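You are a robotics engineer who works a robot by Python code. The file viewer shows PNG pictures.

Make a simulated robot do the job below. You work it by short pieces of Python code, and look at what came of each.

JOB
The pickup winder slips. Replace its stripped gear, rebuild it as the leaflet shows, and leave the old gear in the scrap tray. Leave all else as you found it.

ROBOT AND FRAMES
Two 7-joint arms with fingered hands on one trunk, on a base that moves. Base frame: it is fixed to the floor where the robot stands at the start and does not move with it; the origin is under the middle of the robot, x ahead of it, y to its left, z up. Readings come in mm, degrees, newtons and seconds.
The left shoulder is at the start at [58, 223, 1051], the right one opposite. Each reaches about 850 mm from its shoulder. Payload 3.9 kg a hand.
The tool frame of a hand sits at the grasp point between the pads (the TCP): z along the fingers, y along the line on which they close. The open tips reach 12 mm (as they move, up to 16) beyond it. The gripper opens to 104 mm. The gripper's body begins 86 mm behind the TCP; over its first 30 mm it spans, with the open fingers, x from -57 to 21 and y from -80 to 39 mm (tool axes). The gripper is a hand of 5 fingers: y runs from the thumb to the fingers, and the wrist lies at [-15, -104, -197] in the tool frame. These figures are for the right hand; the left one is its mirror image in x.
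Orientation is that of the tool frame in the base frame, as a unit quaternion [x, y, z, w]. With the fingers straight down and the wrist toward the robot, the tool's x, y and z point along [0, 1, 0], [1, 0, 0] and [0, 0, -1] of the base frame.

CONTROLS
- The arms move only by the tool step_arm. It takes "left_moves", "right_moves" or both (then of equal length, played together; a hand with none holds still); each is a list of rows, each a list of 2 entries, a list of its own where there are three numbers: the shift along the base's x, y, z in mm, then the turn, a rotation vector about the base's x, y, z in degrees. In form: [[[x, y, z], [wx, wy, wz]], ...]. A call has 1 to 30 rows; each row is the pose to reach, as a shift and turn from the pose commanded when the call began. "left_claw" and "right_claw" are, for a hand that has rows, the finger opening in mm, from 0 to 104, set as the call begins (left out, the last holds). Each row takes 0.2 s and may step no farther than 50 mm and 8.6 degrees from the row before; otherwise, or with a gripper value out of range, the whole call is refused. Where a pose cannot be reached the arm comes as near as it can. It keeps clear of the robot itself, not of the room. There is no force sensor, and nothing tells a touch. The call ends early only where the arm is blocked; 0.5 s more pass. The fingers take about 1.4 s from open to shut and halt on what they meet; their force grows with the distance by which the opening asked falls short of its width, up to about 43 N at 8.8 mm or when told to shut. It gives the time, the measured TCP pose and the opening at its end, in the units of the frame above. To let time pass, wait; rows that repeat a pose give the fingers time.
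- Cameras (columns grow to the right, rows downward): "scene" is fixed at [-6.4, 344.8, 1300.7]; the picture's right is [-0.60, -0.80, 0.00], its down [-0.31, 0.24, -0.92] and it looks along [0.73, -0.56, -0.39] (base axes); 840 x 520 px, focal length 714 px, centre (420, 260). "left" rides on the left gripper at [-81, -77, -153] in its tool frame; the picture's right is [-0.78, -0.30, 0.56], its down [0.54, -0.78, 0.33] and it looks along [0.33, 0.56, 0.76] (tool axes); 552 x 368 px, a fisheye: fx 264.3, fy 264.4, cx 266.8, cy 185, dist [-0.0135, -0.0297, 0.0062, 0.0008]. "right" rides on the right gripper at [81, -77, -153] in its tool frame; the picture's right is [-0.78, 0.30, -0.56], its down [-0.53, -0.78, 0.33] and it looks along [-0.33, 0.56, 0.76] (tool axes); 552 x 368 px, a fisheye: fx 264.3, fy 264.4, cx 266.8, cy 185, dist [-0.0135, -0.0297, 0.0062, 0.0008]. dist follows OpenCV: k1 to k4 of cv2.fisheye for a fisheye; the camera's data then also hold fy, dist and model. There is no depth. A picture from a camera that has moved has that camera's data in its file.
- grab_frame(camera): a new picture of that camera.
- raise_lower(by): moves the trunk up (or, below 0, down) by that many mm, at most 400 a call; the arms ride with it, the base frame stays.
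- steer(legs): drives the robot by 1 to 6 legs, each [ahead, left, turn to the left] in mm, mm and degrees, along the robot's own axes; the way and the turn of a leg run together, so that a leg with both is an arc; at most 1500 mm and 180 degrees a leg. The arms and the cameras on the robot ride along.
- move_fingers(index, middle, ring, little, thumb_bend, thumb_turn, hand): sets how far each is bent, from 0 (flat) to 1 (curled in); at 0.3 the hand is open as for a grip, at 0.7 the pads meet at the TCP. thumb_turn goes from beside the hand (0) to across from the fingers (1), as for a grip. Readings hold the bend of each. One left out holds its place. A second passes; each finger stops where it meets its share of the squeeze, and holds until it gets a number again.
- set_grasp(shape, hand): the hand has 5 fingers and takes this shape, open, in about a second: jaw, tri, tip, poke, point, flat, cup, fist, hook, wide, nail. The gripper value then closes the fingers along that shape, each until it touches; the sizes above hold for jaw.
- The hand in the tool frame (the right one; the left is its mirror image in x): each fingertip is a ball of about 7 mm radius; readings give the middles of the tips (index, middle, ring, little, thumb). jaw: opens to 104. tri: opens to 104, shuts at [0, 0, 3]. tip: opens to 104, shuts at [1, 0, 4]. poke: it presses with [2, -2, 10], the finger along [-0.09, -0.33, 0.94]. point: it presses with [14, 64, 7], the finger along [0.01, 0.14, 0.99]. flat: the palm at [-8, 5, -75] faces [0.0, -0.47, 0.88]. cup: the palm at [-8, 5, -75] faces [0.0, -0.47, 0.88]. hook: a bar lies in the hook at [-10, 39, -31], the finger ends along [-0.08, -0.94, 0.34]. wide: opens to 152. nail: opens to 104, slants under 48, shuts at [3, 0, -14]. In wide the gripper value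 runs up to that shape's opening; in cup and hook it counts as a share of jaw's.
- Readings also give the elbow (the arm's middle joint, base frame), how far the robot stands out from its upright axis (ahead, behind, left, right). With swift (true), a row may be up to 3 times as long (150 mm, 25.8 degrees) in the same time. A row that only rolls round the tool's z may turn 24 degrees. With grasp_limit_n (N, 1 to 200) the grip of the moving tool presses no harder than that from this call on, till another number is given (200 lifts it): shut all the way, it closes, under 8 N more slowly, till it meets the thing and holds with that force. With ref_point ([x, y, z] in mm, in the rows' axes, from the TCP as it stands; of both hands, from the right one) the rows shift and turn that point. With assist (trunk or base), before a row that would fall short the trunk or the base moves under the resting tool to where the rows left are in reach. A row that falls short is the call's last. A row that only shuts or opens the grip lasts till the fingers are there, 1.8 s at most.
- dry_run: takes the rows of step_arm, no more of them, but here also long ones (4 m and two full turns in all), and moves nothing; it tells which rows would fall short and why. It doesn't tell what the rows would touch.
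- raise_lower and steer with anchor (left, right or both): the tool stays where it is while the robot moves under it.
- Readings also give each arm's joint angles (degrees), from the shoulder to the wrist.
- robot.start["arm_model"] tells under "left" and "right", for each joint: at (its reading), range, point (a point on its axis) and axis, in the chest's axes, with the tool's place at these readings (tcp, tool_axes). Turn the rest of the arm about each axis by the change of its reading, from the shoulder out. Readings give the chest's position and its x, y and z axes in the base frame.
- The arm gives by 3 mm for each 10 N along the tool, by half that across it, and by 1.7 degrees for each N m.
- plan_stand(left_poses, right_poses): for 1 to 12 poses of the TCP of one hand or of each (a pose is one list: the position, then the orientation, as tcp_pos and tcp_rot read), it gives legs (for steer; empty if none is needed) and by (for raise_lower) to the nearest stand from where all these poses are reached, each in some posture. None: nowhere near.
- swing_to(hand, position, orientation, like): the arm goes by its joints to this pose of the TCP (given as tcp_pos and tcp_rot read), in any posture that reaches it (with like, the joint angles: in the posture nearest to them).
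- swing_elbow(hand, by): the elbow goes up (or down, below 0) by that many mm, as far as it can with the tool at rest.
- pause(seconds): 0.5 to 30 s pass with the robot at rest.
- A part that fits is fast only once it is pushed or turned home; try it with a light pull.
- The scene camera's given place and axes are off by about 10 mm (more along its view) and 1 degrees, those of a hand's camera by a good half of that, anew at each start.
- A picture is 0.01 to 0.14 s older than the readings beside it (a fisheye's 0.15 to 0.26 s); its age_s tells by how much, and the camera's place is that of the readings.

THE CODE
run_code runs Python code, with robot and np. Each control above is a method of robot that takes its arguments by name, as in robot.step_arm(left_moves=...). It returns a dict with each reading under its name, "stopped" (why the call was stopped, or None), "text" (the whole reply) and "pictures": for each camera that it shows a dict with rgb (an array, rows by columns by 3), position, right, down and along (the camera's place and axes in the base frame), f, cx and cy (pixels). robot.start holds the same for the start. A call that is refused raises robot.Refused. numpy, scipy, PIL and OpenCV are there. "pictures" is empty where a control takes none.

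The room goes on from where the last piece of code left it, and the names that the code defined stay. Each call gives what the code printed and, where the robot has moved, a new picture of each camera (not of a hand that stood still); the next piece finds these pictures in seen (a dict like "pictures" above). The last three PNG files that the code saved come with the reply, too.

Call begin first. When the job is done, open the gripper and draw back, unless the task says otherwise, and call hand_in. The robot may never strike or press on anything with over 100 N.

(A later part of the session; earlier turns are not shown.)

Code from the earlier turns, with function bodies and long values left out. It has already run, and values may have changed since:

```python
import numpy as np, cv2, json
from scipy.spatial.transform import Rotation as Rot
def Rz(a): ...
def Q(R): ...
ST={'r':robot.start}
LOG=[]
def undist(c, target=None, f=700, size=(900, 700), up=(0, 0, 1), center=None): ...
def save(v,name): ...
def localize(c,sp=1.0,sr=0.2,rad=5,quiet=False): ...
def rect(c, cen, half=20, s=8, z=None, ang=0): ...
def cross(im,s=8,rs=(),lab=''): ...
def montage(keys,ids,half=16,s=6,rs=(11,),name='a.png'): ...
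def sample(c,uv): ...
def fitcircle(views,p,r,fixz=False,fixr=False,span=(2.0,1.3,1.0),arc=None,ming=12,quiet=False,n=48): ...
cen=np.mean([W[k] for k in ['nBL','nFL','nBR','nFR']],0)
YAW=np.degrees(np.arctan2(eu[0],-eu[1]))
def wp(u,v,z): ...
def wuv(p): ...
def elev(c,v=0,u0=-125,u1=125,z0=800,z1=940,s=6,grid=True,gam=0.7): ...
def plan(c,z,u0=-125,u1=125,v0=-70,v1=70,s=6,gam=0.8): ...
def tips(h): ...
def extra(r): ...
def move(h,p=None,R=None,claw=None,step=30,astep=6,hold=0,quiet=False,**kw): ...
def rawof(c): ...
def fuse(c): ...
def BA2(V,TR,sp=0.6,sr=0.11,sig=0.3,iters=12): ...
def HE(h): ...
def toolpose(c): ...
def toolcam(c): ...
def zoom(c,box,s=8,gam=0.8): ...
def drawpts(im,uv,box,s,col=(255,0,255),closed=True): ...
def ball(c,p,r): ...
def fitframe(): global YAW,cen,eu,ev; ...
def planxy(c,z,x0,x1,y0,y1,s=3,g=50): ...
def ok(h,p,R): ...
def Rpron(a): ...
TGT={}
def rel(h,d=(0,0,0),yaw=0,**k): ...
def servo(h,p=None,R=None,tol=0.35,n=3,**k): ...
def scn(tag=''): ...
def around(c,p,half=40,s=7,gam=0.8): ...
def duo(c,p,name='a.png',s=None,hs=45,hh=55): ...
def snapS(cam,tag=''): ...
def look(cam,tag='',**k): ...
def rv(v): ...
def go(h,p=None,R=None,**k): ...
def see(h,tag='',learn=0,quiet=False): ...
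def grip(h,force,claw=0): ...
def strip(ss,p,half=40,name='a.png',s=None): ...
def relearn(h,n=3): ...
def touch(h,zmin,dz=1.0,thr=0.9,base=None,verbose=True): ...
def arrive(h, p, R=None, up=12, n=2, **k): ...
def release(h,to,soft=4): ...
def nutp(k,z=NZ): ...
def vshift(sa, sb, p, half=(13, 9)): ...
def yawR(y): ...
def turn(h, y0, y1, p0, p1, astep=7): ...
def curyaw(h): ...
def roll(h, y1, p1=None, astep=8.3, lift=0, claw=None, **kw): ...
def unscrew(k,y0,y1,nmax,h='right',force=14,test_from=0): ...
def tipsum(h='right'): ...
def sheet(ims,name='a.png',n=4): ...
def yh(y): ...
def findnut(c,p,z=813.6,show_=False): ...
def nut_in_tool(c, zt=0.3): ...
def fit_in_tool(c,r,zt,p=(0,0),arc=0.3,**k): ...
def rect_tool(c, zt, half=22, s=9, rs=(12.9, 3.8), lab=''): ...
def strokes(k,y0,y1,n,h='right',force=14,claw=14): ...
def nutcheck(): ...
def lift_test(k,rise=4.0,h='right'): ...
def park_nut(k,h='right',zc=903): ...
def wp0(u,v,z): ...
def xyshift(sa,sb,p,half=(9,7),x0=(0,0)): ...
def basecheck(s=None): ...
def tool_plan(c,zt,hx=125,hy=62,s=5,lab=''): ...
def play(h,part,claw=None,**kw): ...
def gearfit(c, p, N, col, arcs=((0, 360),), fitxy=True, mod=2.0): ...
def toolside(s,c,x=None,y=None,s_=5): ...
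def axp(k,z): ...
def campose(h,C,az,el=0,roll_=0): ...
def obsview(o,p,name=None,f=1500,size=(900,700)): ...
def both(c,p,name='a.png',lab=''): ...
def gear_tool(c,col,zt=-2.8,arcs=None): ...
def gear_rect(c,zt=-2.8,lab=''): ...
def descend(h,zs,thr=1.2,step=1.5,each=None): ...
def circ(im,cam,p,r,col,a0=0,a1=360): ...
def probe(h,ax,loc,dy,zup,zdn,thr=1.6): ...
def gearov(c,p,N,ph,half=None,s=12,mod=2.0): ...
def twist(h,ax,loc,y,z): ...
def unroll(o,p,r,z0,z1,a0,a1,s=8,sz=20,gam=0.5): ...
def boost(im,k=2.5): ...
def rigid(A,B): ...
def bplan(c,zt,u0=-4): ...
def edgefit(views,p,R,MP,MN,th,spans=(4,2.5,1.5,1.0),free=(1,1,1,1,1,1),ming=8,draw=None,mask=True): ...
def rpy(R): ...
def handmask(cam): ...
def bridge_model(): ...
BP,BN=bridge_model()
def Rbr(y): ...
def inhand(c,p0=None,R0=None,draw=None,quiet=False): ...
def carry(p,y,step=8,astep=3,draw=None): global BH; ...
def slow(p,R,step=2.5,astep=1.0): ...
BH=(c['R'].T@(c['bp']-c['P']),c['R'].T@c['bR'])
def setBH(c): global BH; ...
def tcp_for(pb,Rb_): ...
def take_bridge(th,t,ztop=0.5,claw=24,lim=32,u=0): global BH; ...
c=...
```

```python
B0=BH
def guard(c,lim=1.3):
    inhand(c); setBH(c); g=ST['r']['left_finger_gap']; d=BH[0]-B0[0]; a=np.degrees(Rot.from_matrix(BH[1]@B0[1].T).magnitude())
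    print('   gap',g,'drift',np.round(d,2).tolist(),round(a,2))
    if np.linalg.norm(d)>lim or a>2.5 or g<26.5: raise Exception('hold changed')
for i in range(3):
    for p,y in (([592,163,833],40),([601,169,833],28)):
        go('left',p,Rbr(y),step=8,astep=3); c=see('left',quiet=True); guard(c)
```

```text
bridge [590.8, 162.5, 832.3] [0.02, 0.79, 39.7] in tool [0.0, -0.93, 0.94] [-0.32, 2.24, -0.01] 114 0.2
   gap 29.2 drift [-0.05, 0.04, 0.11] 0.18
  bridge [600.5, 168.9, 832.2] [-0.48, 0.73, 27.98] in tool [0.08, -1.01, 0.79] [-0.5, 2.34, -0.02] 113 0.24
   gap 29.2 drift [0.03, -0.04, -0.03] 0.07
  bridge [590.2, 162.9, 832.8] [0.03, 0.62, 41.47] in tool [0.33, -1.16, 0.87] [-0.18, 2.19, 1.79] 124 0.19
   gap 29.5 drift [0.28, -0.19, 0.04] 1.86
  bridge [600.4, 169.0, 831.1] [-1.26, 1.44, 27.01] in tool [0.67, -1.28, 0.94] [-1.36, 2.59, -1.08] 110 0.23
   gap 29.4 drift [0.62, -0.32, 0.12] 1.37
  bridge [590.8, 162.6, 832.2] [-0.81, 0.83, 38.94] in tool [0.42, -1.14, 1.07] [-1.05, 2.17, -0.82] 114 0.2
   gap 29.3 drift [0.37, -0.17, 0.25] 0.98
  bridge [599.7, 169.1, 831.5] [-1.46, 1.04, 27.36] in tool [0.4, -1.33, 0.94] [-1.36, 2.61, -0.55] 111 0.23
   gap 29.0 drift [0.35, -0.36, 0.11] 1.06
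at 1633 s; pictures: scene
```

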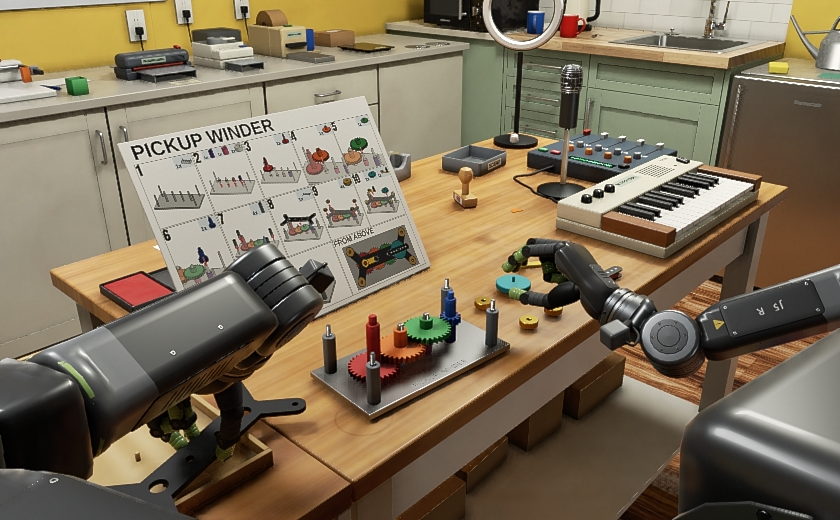

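```python
def bgo(pb,y,step=4,astep=1.0,lim=1.6,rx=0.0,ry=0.0):
    Rb_=Rz(y)@Rot.from_rotvec(np.radians([rx,ry,0])).as_matrix()
    p,R=tcp_for(pb,Rb_); go('left',p,R,step=step,astep=astep); c=see('left',quiet=True); guard(c,lim); return c
c=bgo([606,160,836],17,ry=0.6)
c=bgo([612,150,840],YAW,ry=0.6)
c=bgo([612,150,908],YAW,ry=0.6)
```

```text
bridge [606.2, 159.9, 835.4] [-0.18, 0.65, 17.35] in tool [-0.23, -1.49, 0.92] [-1.44, 2.75, -0.38] 114 0.23
   gap 28.9 drift [-0.28, -0.52, 0.09] 1.1
  bridge [612.9, 150.0, 839.7] [0.01, 0.26, 5.29] in tool [-0.28, -1.49, 1.07] [-1.37, 2.44, -0.34] 130 0.24
   gap 28.9 drift [-0.33, -0.52, 0.24] 0.96
  bridge [612.7, 150.2, 907.9] [0.15, 0.11, 5.33] in tool [-0.33, -1.45, 1.11] [-1.24, 2.29, -0.3] 157 0.22
   gap 28.9 drift [-0.38, -0.48, 0.29] 0.82
at 1644 s; pictures: scene, left
```

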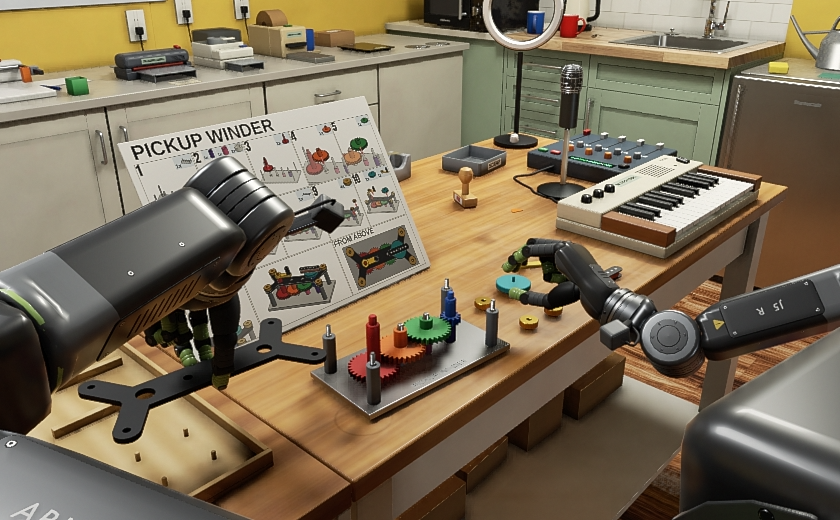

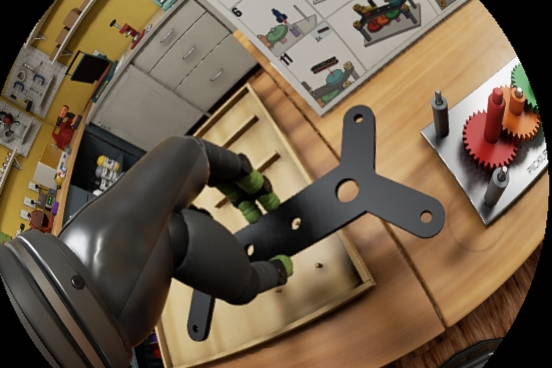

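```python
basecheck()
c=bgo([624,15,908],YAW,step=5,ry=0.6)
c=bgo([cen[0],cen[1],908],YAW,step=5,ry=0.6)
o=see('right',quiet=True)
save(obsview(o,wp(20,0,880),f=1000,size=(1400,700)),'a.png')
```

```text
base shift [([0.54, 0.65], 0.22), ([8.83, -11.77], 0.86), ([0.6, 0.12], 0.13)]
  bridge [624.2, 14.5, 908.1] [0.94, -0.56, 6.69] in tool [-0.4, -1.35, 1.28] [-0.43, 1.63, 1.06] 136 0.14
   gap 29.2 drift [-0.45, -0.39, 0.45] 1.33
  bridge [636.7, -117.1, 908.6] [-0.2, 1.16, 3.59] in tool [0.89, -1.49, 1.02] [-0.57, 2.22, -0.57] 141 0.2
   gap 29.0 drift [0.83, -0.52, 0.19] 0.56
at 1658 s; pictures: scene, left, a.png
```

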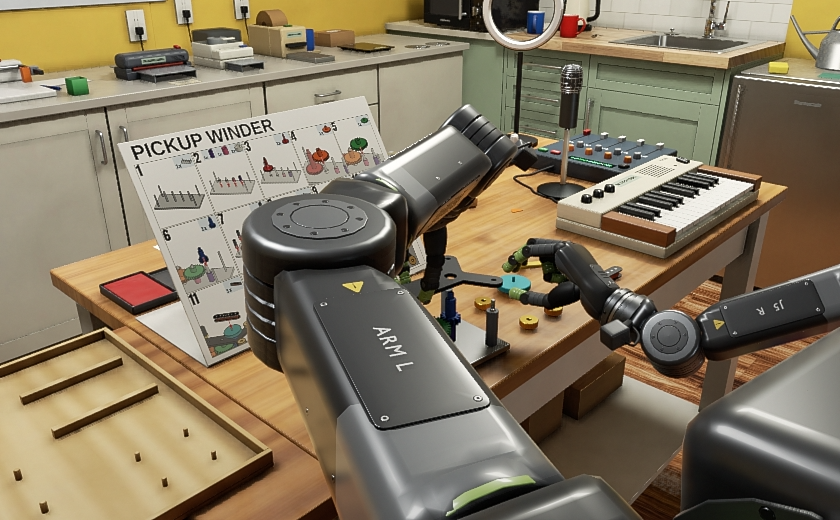

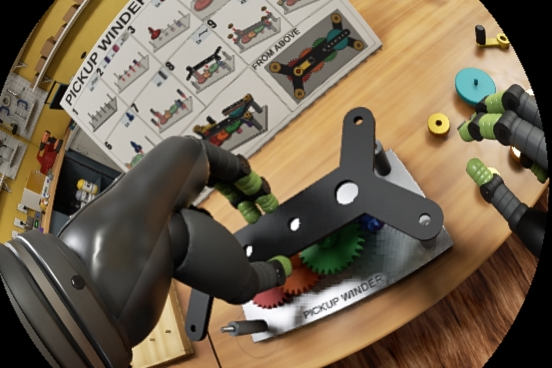

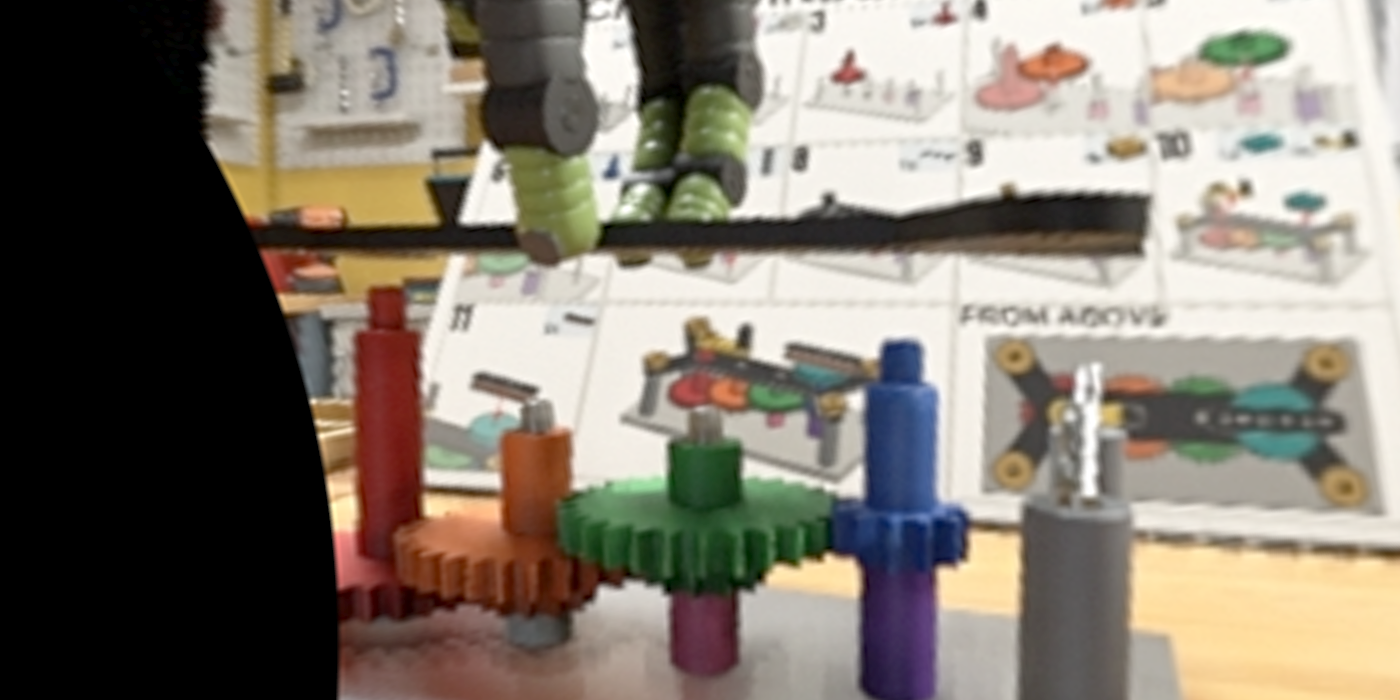

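```python
CORR=np.zeros(3)
def bset(z,n=2,step=1.5,tol=(0.35,0.2)):
    global CORR
    for i in range(n):
        c=bgo([cen[0]+CORR[0],cen[1]+CORR[1],z],YAW+CORR[2],step=step,astep=0.5,lim=2.0,rx=-0.4,ry=0.6)
        e=np.r_[c['bp'][:2]-cen[:2],rpy(c['bR'])[2]-YAW]; print('   ERR',np.round(e,2).tolist(),'z res',round(c['P'][2]-TGT['left'][0][2],1))
        pe=c['P']-TGT['left'][0]; ye=np.degrees(Rot.from_matrix(c['R']@TGT['left'][1].T).as_rotvec())[2]
        CORR=0.4*CORR-0.6*(np.r_[pe[:2],ye]); 
        if np.linalg.norm(e[:2])<tol[0] and abs(e[2])<tol[1]: break
    return c
c=bset(902,n=1); c=bset(897,n=1); c=bset(892.5,n=2)
o=see('right',quiet=True)
a=obsview(o,wp(20,0,880),f=1000,size=(1400,500))
im=plan(c,c['bp'][2]-0.5,s=5.6)
save(np.vstack([a,im[:,:1400]]),'a.png')
```

```text
bridge [637.0, -118.6, 902.3] [-0.36, 0.36, 4.81] in tool [0.59, -1.56, 1.04] [-0.71, 2.28, -0.75] 138 0.22
   gap 29.0 drift [0.54, -0.59, 0.21] 0.74
   ERR [0.45, -0.1, -0.32] z res 0.4
  bridge [635.6, -119.1, 897.1] [-0.61, 0.61, 6.72] in tool [0.06, -1.69, 1.08] [-0.98, 2.5, 0.73] 141 0.18
   gap 28.9 drift [0.01, -0.72, 0.25] 0.97
   ERR [-0.87, -0.55, 1.59] z res 0.1
  bridge [637.0, -118.1, 892.5] [-0.08, 0.57, 3.88] in tool [0.48, -1.53, 1.09] [-0.86, 2.39, -0.46] 127 0.25
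   gap 28.8 drift [0.43, -0.56, 0.27] 0.57
   ERR [0.48, 0.44, -1.25] z res 0.0
  bridge [636.1, -118.3, 892.7] [-0.2, 0.41, 5.07] in tool [0.51, -1.5, 1.13] [-0.84, 2.46, -0.45] 135 0.25
   gap 29.0 drift [0.46, -0.53, 0.3] 0.56
   ERR [-0.39, 0.19, -0.06] z res 0.2
at 1665 s; pictures: scene, left, a.png
```

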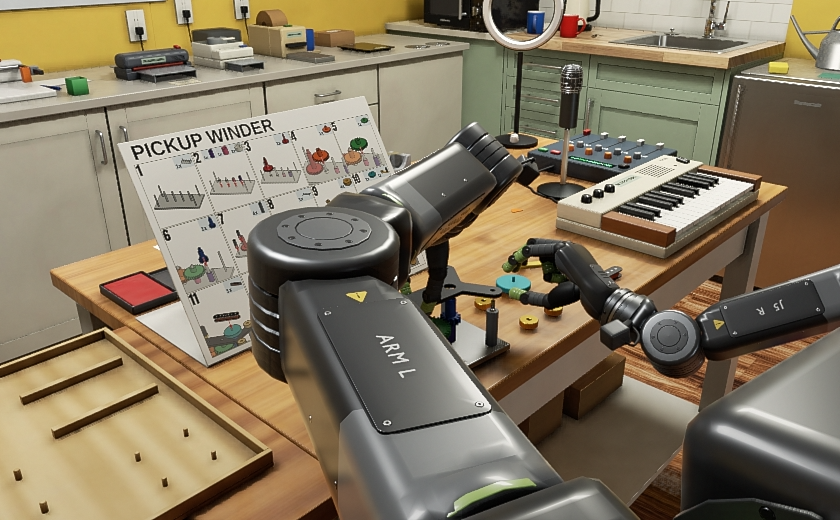

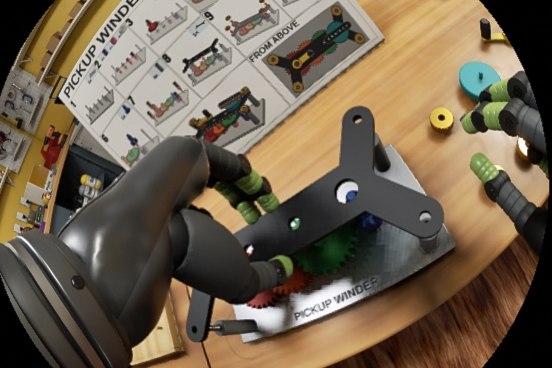

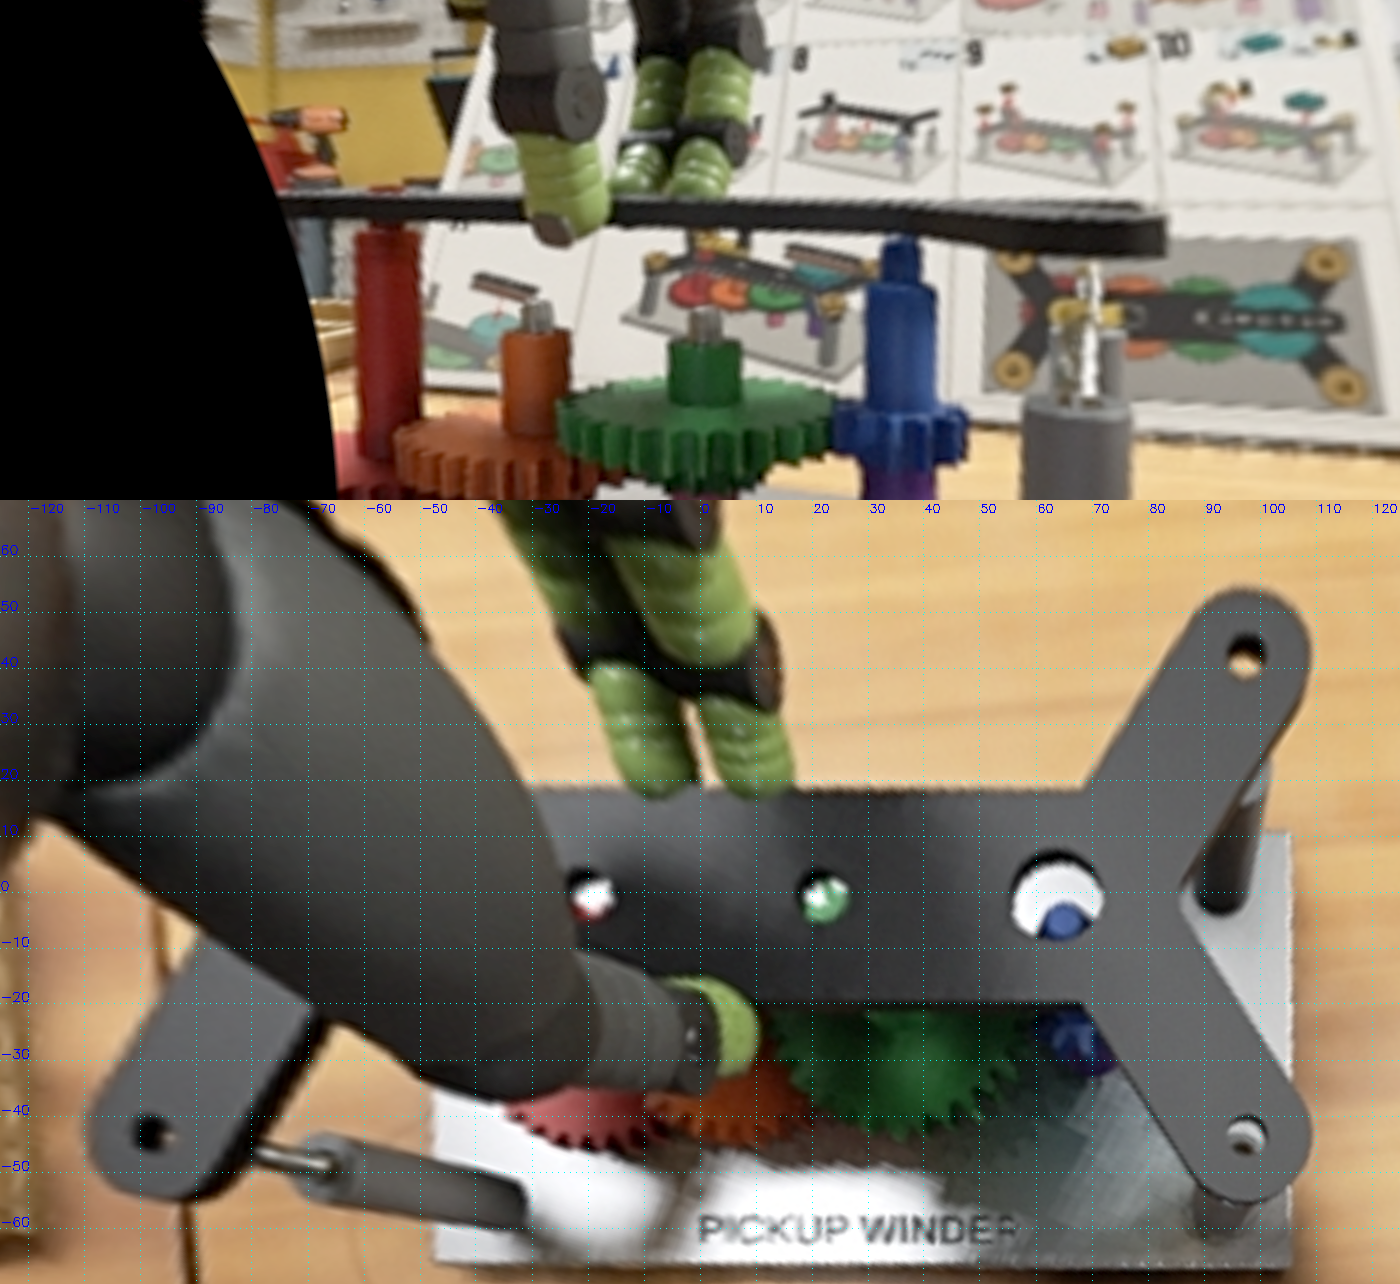

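```python
def bstep(d,yaw=0):
    rel('left',d,yaw=yaw,step=1.5,astep=0.5); c=see('left',quiet=True); guard(c,2.2)
    e=np.r_[c['bp'][:2]-cen[:2],rpy(c['bR'])[2]-YAW]; r=c['P'][2]-TGT['left'][0][2]; print('   ERR',np.round(e,2).tolist(),'z res',round(r,1))
    if r>1.8: raise Exception('contact')
    return c
c=bstep([0.6,0,-2]); c=bstep([0,0,-2]); c=bstep([0,0,-2]); c=bstep([0,0,-2])
o=see('right',quiet=True)
a=obsview(o,wp(20,0,880),f=1000,size=(1400,500))
im=plan(c,c['bp'][2]-0.5,s=5.6)
save(np.vstack([a,im[:,:1400]]),'a.png')
```

```text
bridge [637.0, -117.8, 890.4] [-0.29, 0.53, 5.54] in tool [0.53, -1.52, 1.13] [-0.92, 2.6, 0.02] 136 0.16
   gap 29.0 drift [0.48, -0.56, 0.31] 0.54
   ERR [0.45, 0.72, 0.41] z res -0.1
  bridge [637.0, -118.0, 888.4] [-0.29, 0.58, 5.55] in tool [0.52, -1.51, 1.11] [-0.9, 2.61, 0.03] 133 0.14
   gap 29.0 drift [0.47, -0.55, 0.28] 0.53
   ERR [0.51, 0.55, 0.42] z res -0.0
  bridge [636.6, -117.8, 886.7] [-0.27, 0.61, 5.4] in tool [0.64, -1.5, 1.13] [-0.9, 2.67, -0.12] 125 0.21
   gap 28.8 drift [0.58, -0.54, 0.31] 0.55
   ERR [0.12, 0.73, 0.27] z res 0.2
  bridge [636.6, -118.2, 884.7] [-0.96, 0.72, 5.32] in tool [0.61, -1.43, 1.09] [-1.57, 2.74, -0.19] 122 0.22
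   gap 28.8 drift [0.56, -0.46, 0.26] 1.19
   ERR [0.13, 0.31, 0.19] z res 0.2
at 1670 s; pictures: scene, left, a.png
```

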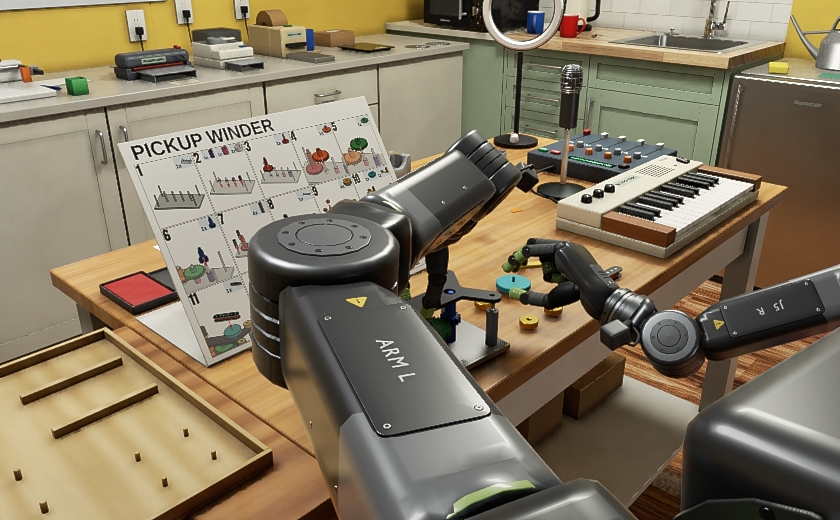

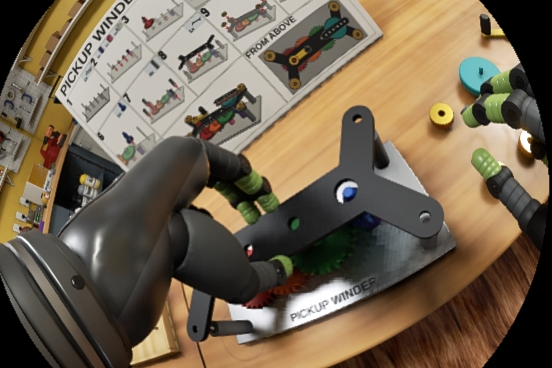

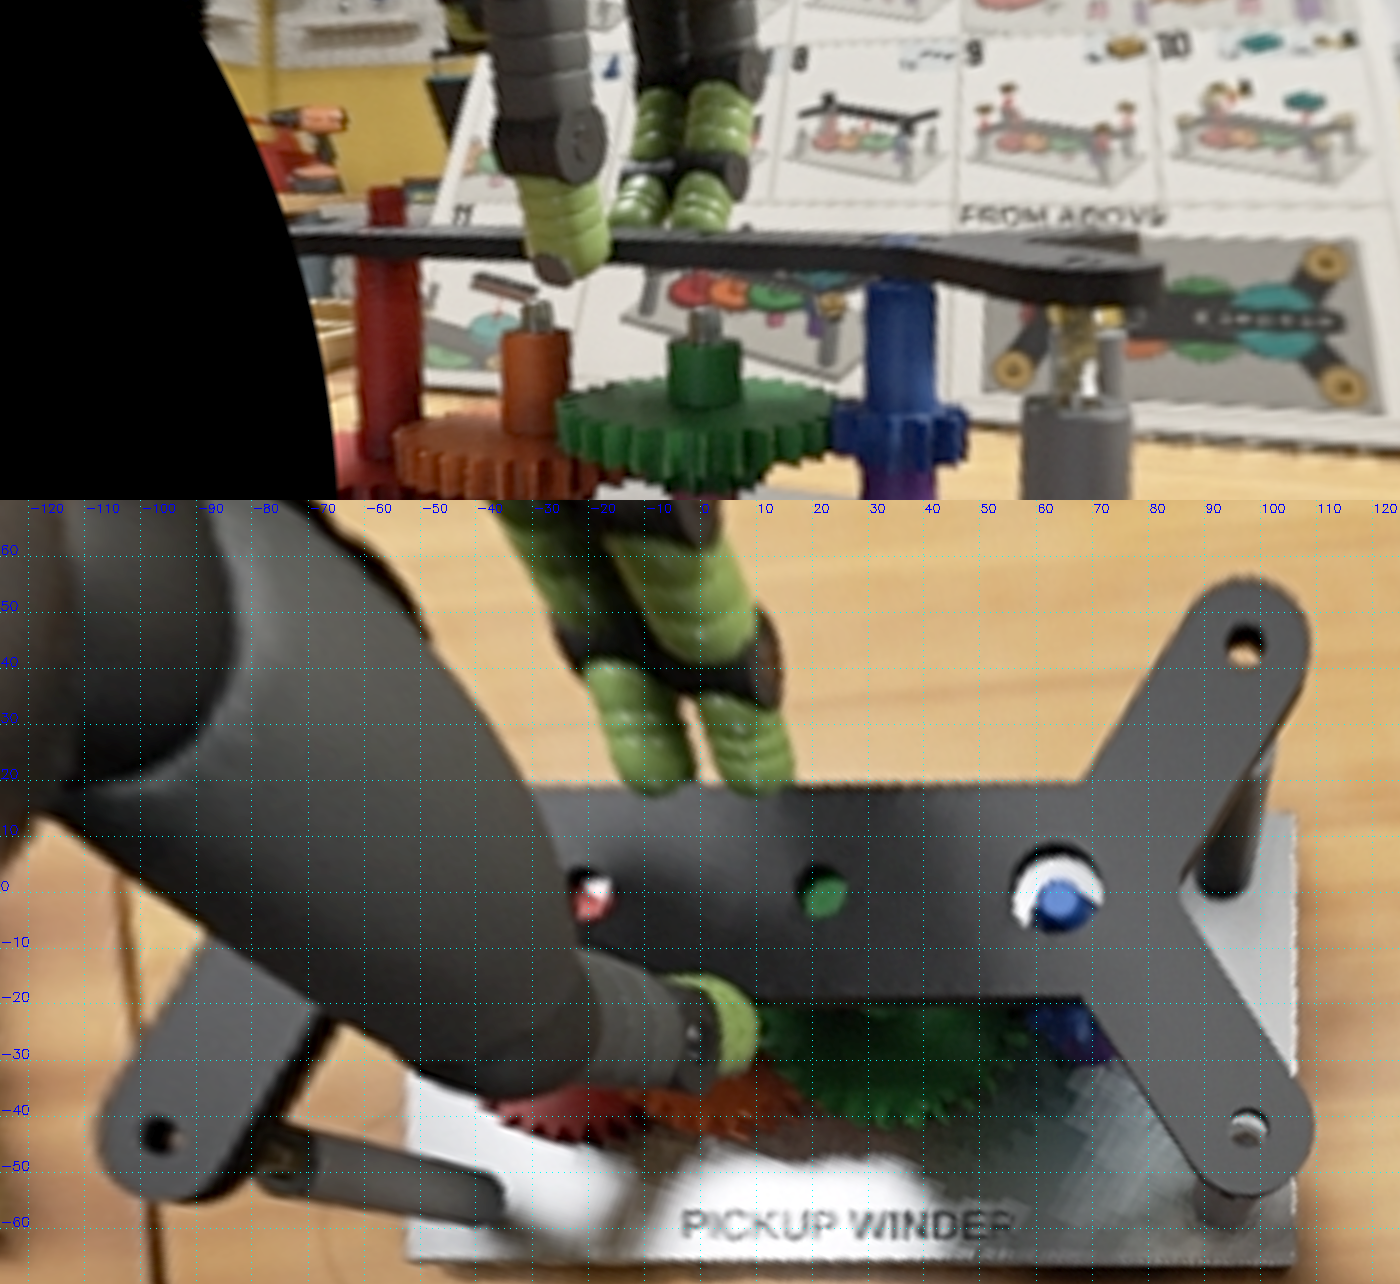

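```python
def bview(c):
    o=see('right',quiet=True)
    a=obsview(o,wp(20,0,875),f=1000,size=(1400,400)); im=plan(c,c['bp'][2]-0.5,s=5.6)
    save(np.vstack([a,im[:,:1400]]),'a.png')
try:
    c=bstep([0,-0.2,-1.6],yaw=-0.1); c=bstep([0,0,-1.6])
finally:
    bview(LOG[-1])
```

```text
bridge [637.1, -118.7, 883.2] [-1.97, 0.93, 5.25] in tool [0.61, -1.48, 1.06] [-2.56, 2.95, -0.28] 124 0.19
   gap 28.8 drift [0.56, -0.51, 0.24] 2.2
   ERR [0.62, -0.15, 0.12] z res 0.2
  bridge [636.6, -118.8, 881.8] [-2.59, 0.77, 5.32] in tool [0.6, -1.55, 0.92] [-3.16, 2.8, -0.21] 122 0.15
   gap 28.8 drift [0.55, -0.58, 0.1] 2.75
Traceback (most recent call last):
  File "code132", line 6, in <module>
    c=bstep([0,-0.2,-1.6],yaw=-0.1); c=bstep([0,0,-1.6])
                                       ~~~~~^^^^^^^^^^^^
  File "code131", line 2, in bstep
    rel('left',d,yaw=yaw,step=1.5,astep=0.5); c=see('left',quiet=True); guard(c,2.2)
                                                                        ~~~~~^^^^^^^
  File "code127", line 5, in guard
    if np.linalg.norm(d)>lim or a>2.5 or g<26.5: raise Exception('hold changed')
                                                 ^^^^^^^^^^^^^^^^^^^^^^^^^^^^^^^
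Exception: hold changed
at 1673 s; pictures: scene, left, a.png
```

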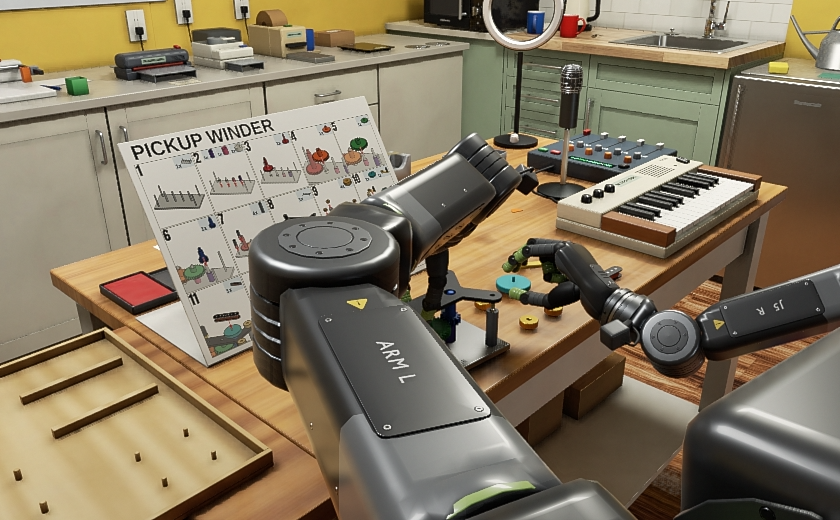

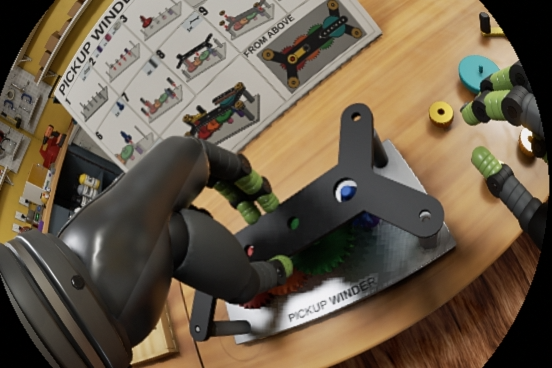

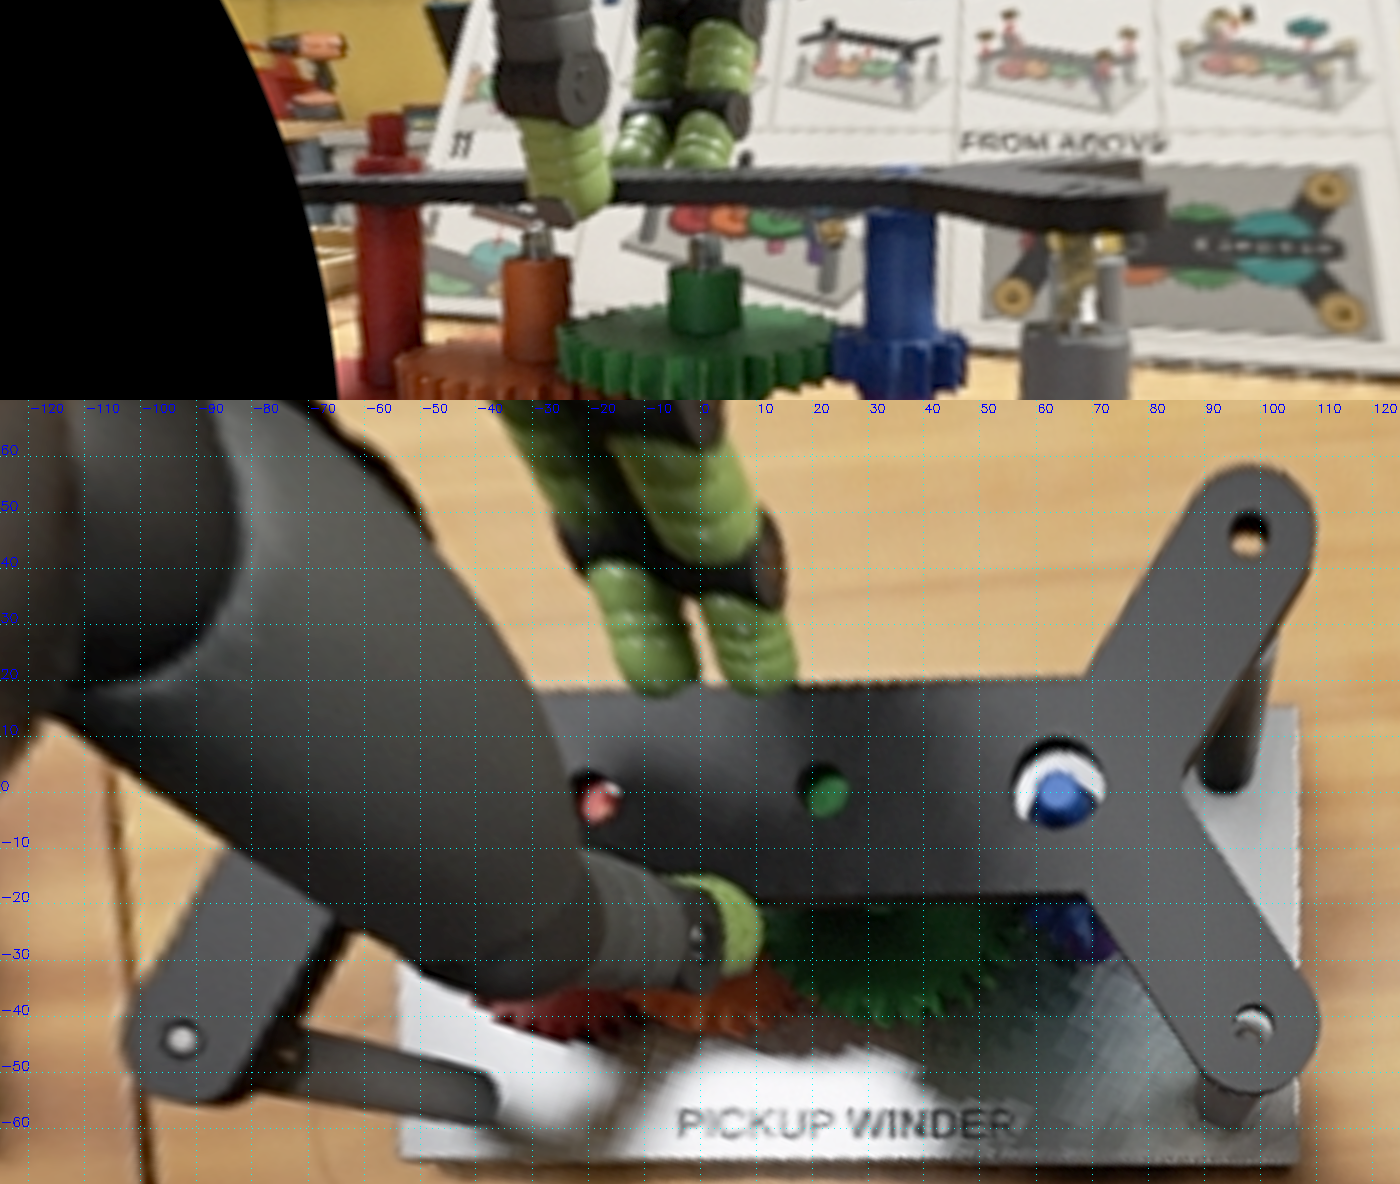

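```python
c=see('left'); inhand(c)
ims=[]
for k,(u,v) in (('FR',(97.8,-43)),('BR',(97.8,43)),('blue',(63.6,0))):
    pb_=c['bp']+c['bR']@[v,-u,-6.3]; print(k,'hole bottom',np.round(pb_,2),'uv',np.round(wuv(pb_),2))
    im=rect(c,pb_,11,26,ang=YAW); im=(255*(im/255.)**0.7).astype(np.uint8); ims.append(cross(im,26,(3.65,) if k!='blue' else (8.2,),k))
save(np.hstack(ims),'a.png')
o=see('right',quiet=True)
u=undist(o,wp(97.8,-43,875),f=4000,size=(900,800)); im=(255*(u['rgb']/255.)**0.6).astype(np.uint8).copy()
for z in (861.3,870,877): circ(im,u,nutp('nFR',z),3,(255,0,0))
circ(im,u,nutp('nFR',861.3),8.5,(255,0,0)); circ(im,u,c['bp']+c['bR']@[-43,-97.8,-0.3],3.65,(0,255,255)); circ(im,u,c['bp']+c['bR']@[-43,-97.8,-0.3],11.6,(0,255,255))
save(im,'b.png')
```

```text
see left 618  tool [638.1, -119.0, 882.9] off tgt [-0.5, 0.1, 0.4] [0.1, -0.2, -0.0] gap 28.8 tips [[-8.8, 22.6, 4.2], [8.5, 22.8, 4.5], [0.8, -24.4, 3.9]]
  bridge [636.6, -118.6, 881.9] [-2.57, 0.74, 5.25] in tool [0.59, -1.52, 0.95] [-3.14, 2.76, -0.28] 123 0.2
FR hole bottom [ 602.7 -220.1  880.5] uv [ 98.2 -42.7 880.5]
BR hole bottom [ 688.4 -212.2  879.4] uv [ 98.   43.3 879.4]
blue hole bottom [ 642.4 -182.2  878.4] uv [ 63.9   0.2 878.4]
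at 1674 s; pictures: scene, a.png, b.png
```

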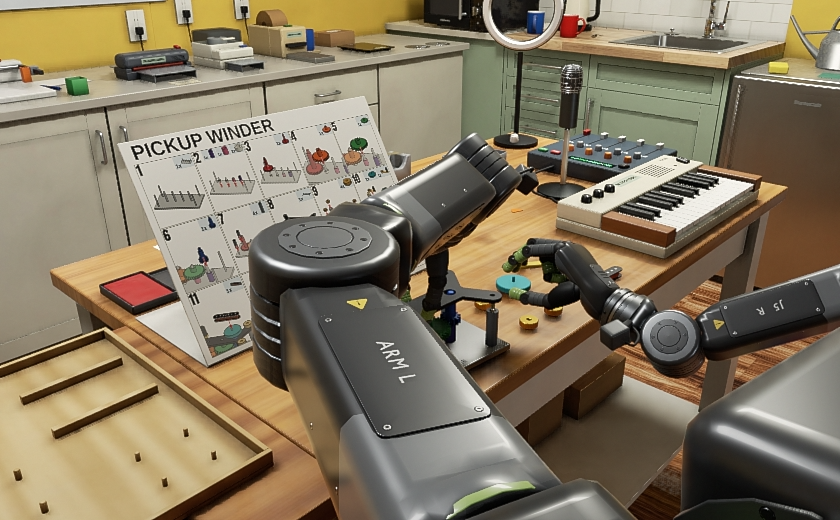

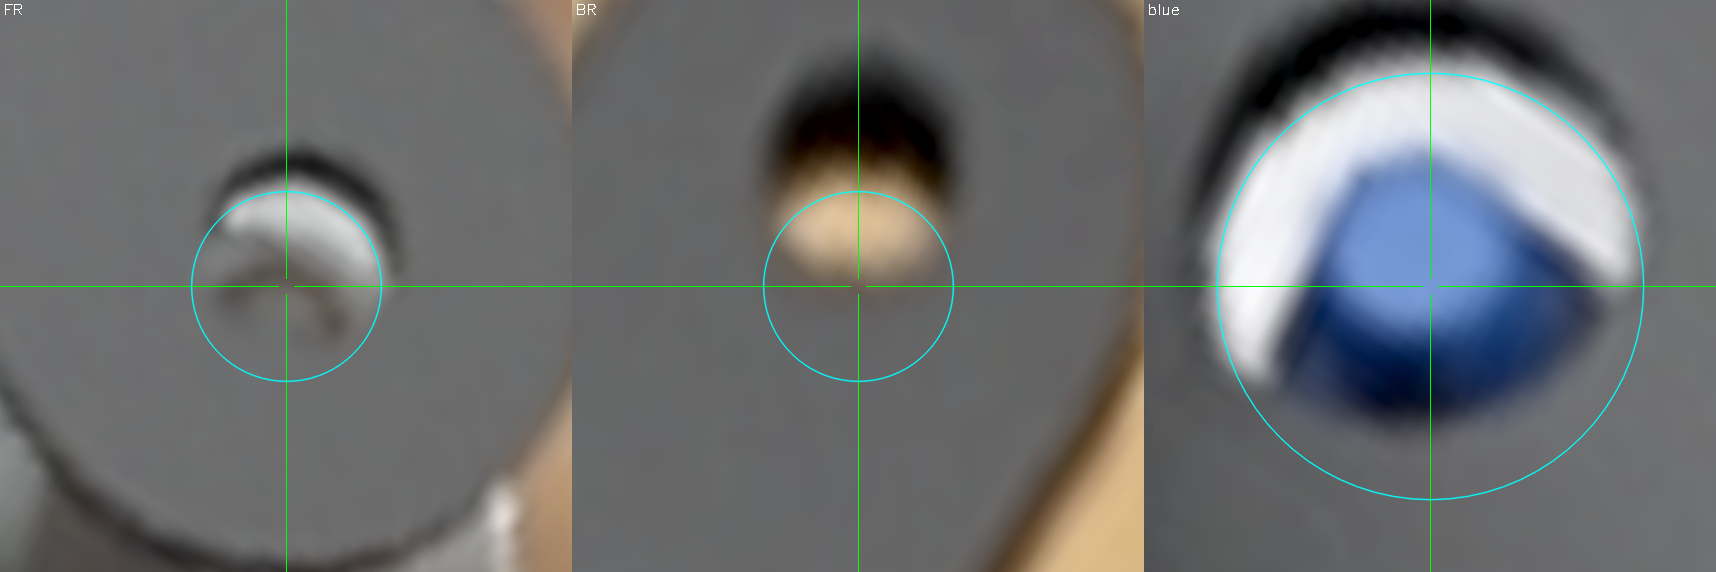

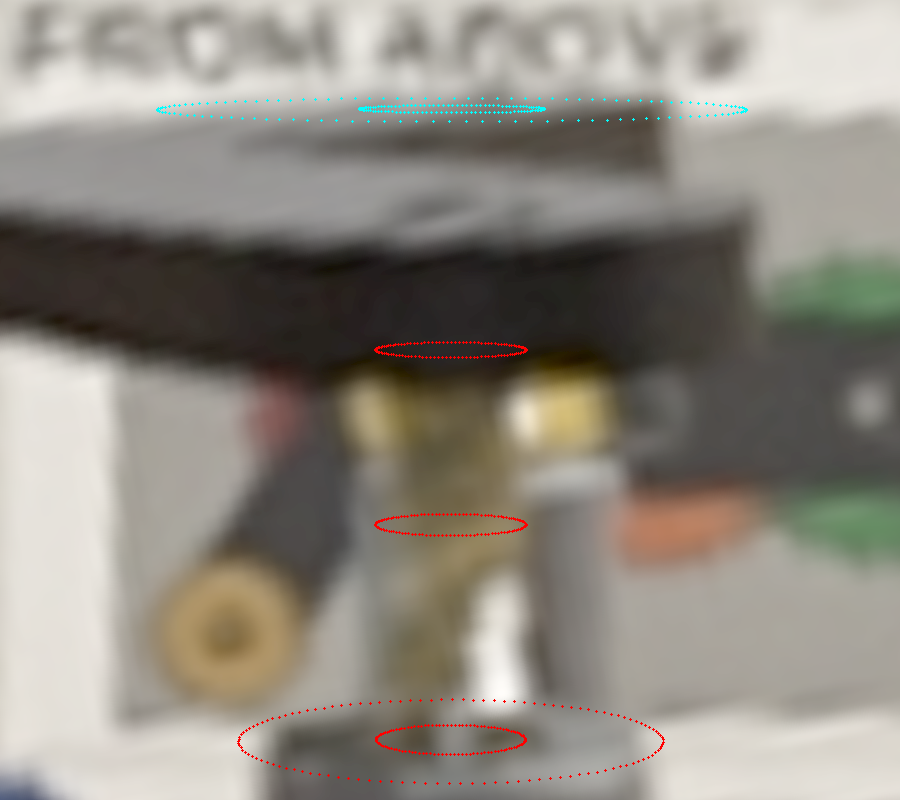

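```python
B0=BH
def holes(c,zr=882.8):
    ims=[]
    for k,(u,v),r,z in (('FR',(97.8,-43),3.0,877),('blue',(63.6,0),4.3,883.8),('FL',(-97.8,-43),3.0,877),('green',(21.3,0),3.5,867)):
        im=rect(c,wp(u,v,z),11,20,ang=YAW); im=(255*(im/255.)**0.7).astype(np.uint8); ims.append(cross(im,20,(r,),k))
    o=see('right',quiet=True); a=obsview(o,wp(20,0,875),f=1250,size=(1760,450))
    save(np.vstack([np.hstack(ims),a]),'a.png')
rel('left',[0,0,1.0]); c=bstep([-0.9,-0.1,0],yaw=-0.5); holes(c)
```

```text
bridge [636.3, -118.6, 883.1] [-0.54, 0.83, 4.63] in tool [0.71, -1.5, 0.98] [-1.17, 2.83, -0.38] 116 0.21
   gap 28.8 drift [0.12, 0.04, 0.06] 2.01
   ERR [-0.2, -0.09, -0.5] z res 0.7
at 1676 s; pictures: scene, a.png
```

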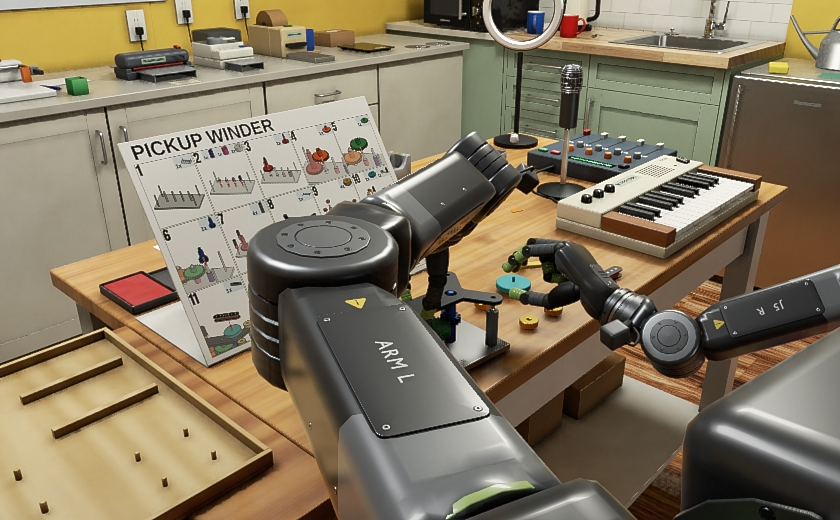

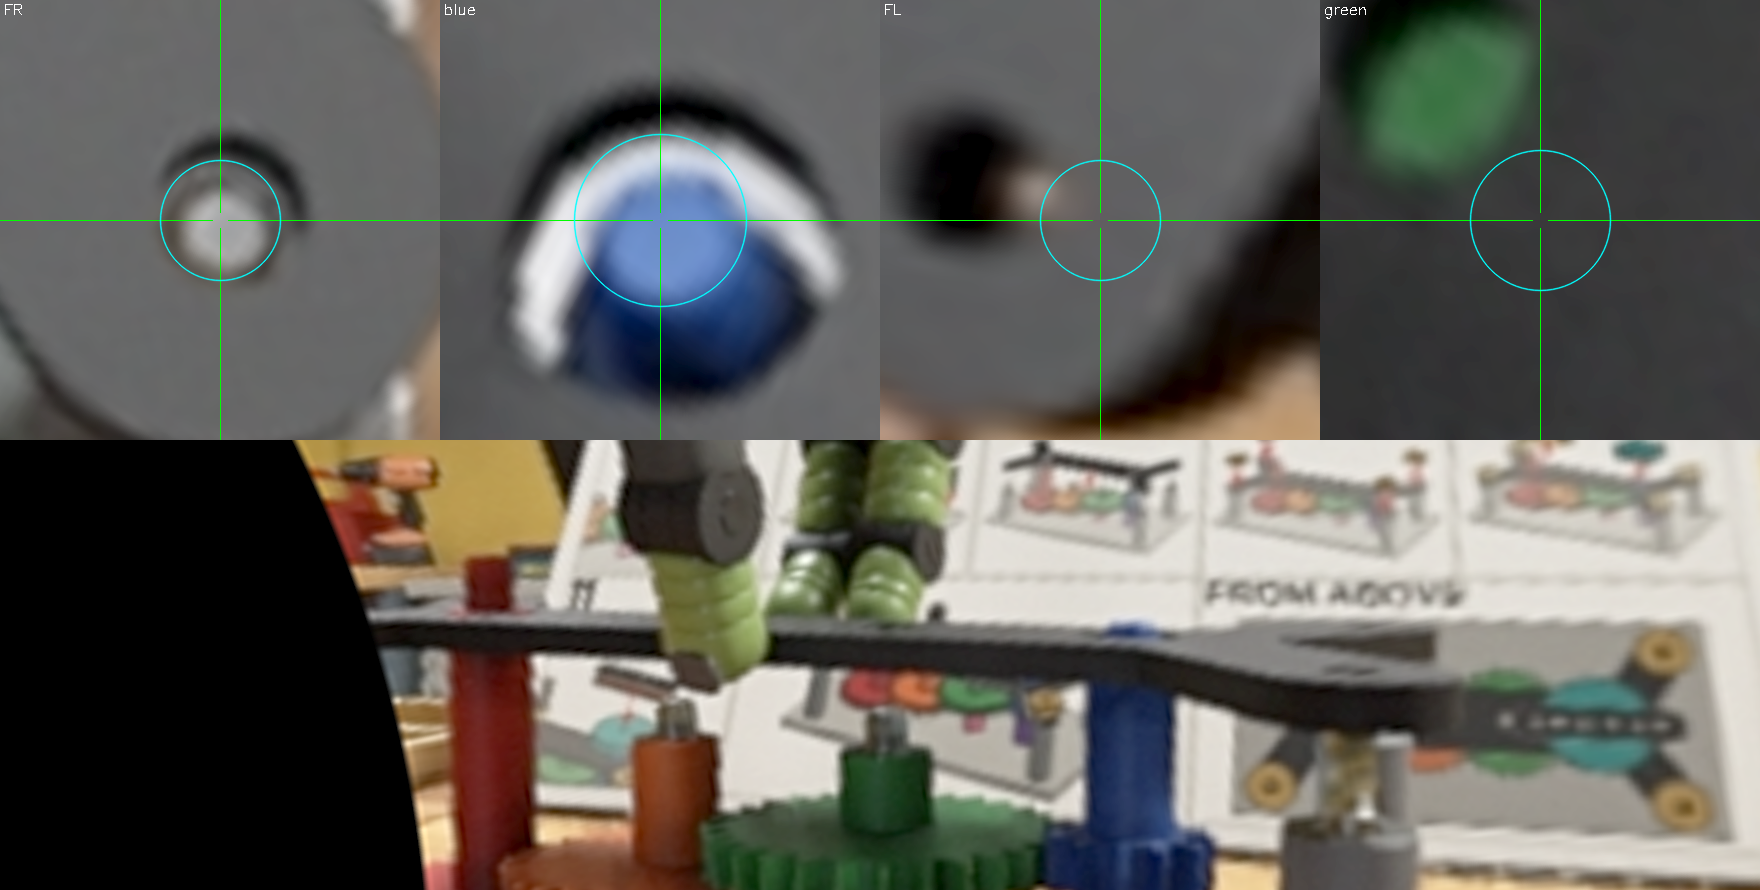

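```python
B0=BH
try:
    for i in range(4): c=bstep([0,0,-2])
finally:
    holes(LOG[-1])
```

```text
bridge [636.6, -118.5, 880.7] [-1.43, 0.72, 4.71] in tool [0.5, -1.48, 1.0] [-2.09, 2.7, -0.4] 115 0.22
   gap 29.1 drift [-0.22, 0.03, 0.01] 0.93
   ERR [0.08, 0.05, -0.42] z res 0.3
  bridge [636.2, -119.0, 878.6] [-0.94, 1.27, 4.45] in tool [0.6, -1.54, 0.91] [-1.62, 3.22, -0.66] 109 0.2
   gap 29.1 drift [-0.11, -0.04, -0.07] 0.65
   ERR [-0.37, -0.48, -0.68] z res 0.1
  bridge [636.4, -118.7, 876.3] [-0.9, 1.33, 4.61] in tool [0.53, -1.51, 0.88] [-1.58, 3.29, -0.48] 113 0.22
   gap 29.1 drift [-0.18, -0.01, -0.1] 0.62
   ERR [-0.11, -0.22, -0.52] z res -0.2
  bridge [635.8, -118.8, 874.9] [-1.12, 0.9, 4.36] in tool [0.49, -1.54, 0.73] [-1.79, 2.86, -0.68] 99 0.15
   gap 29.1 drift [-0.22, -0.04, -0.25] 0.67
   ERR [-0.69, -0.26, -0.77] z res 0.2
at 1682 s; pictures: scene, left, a.png
```

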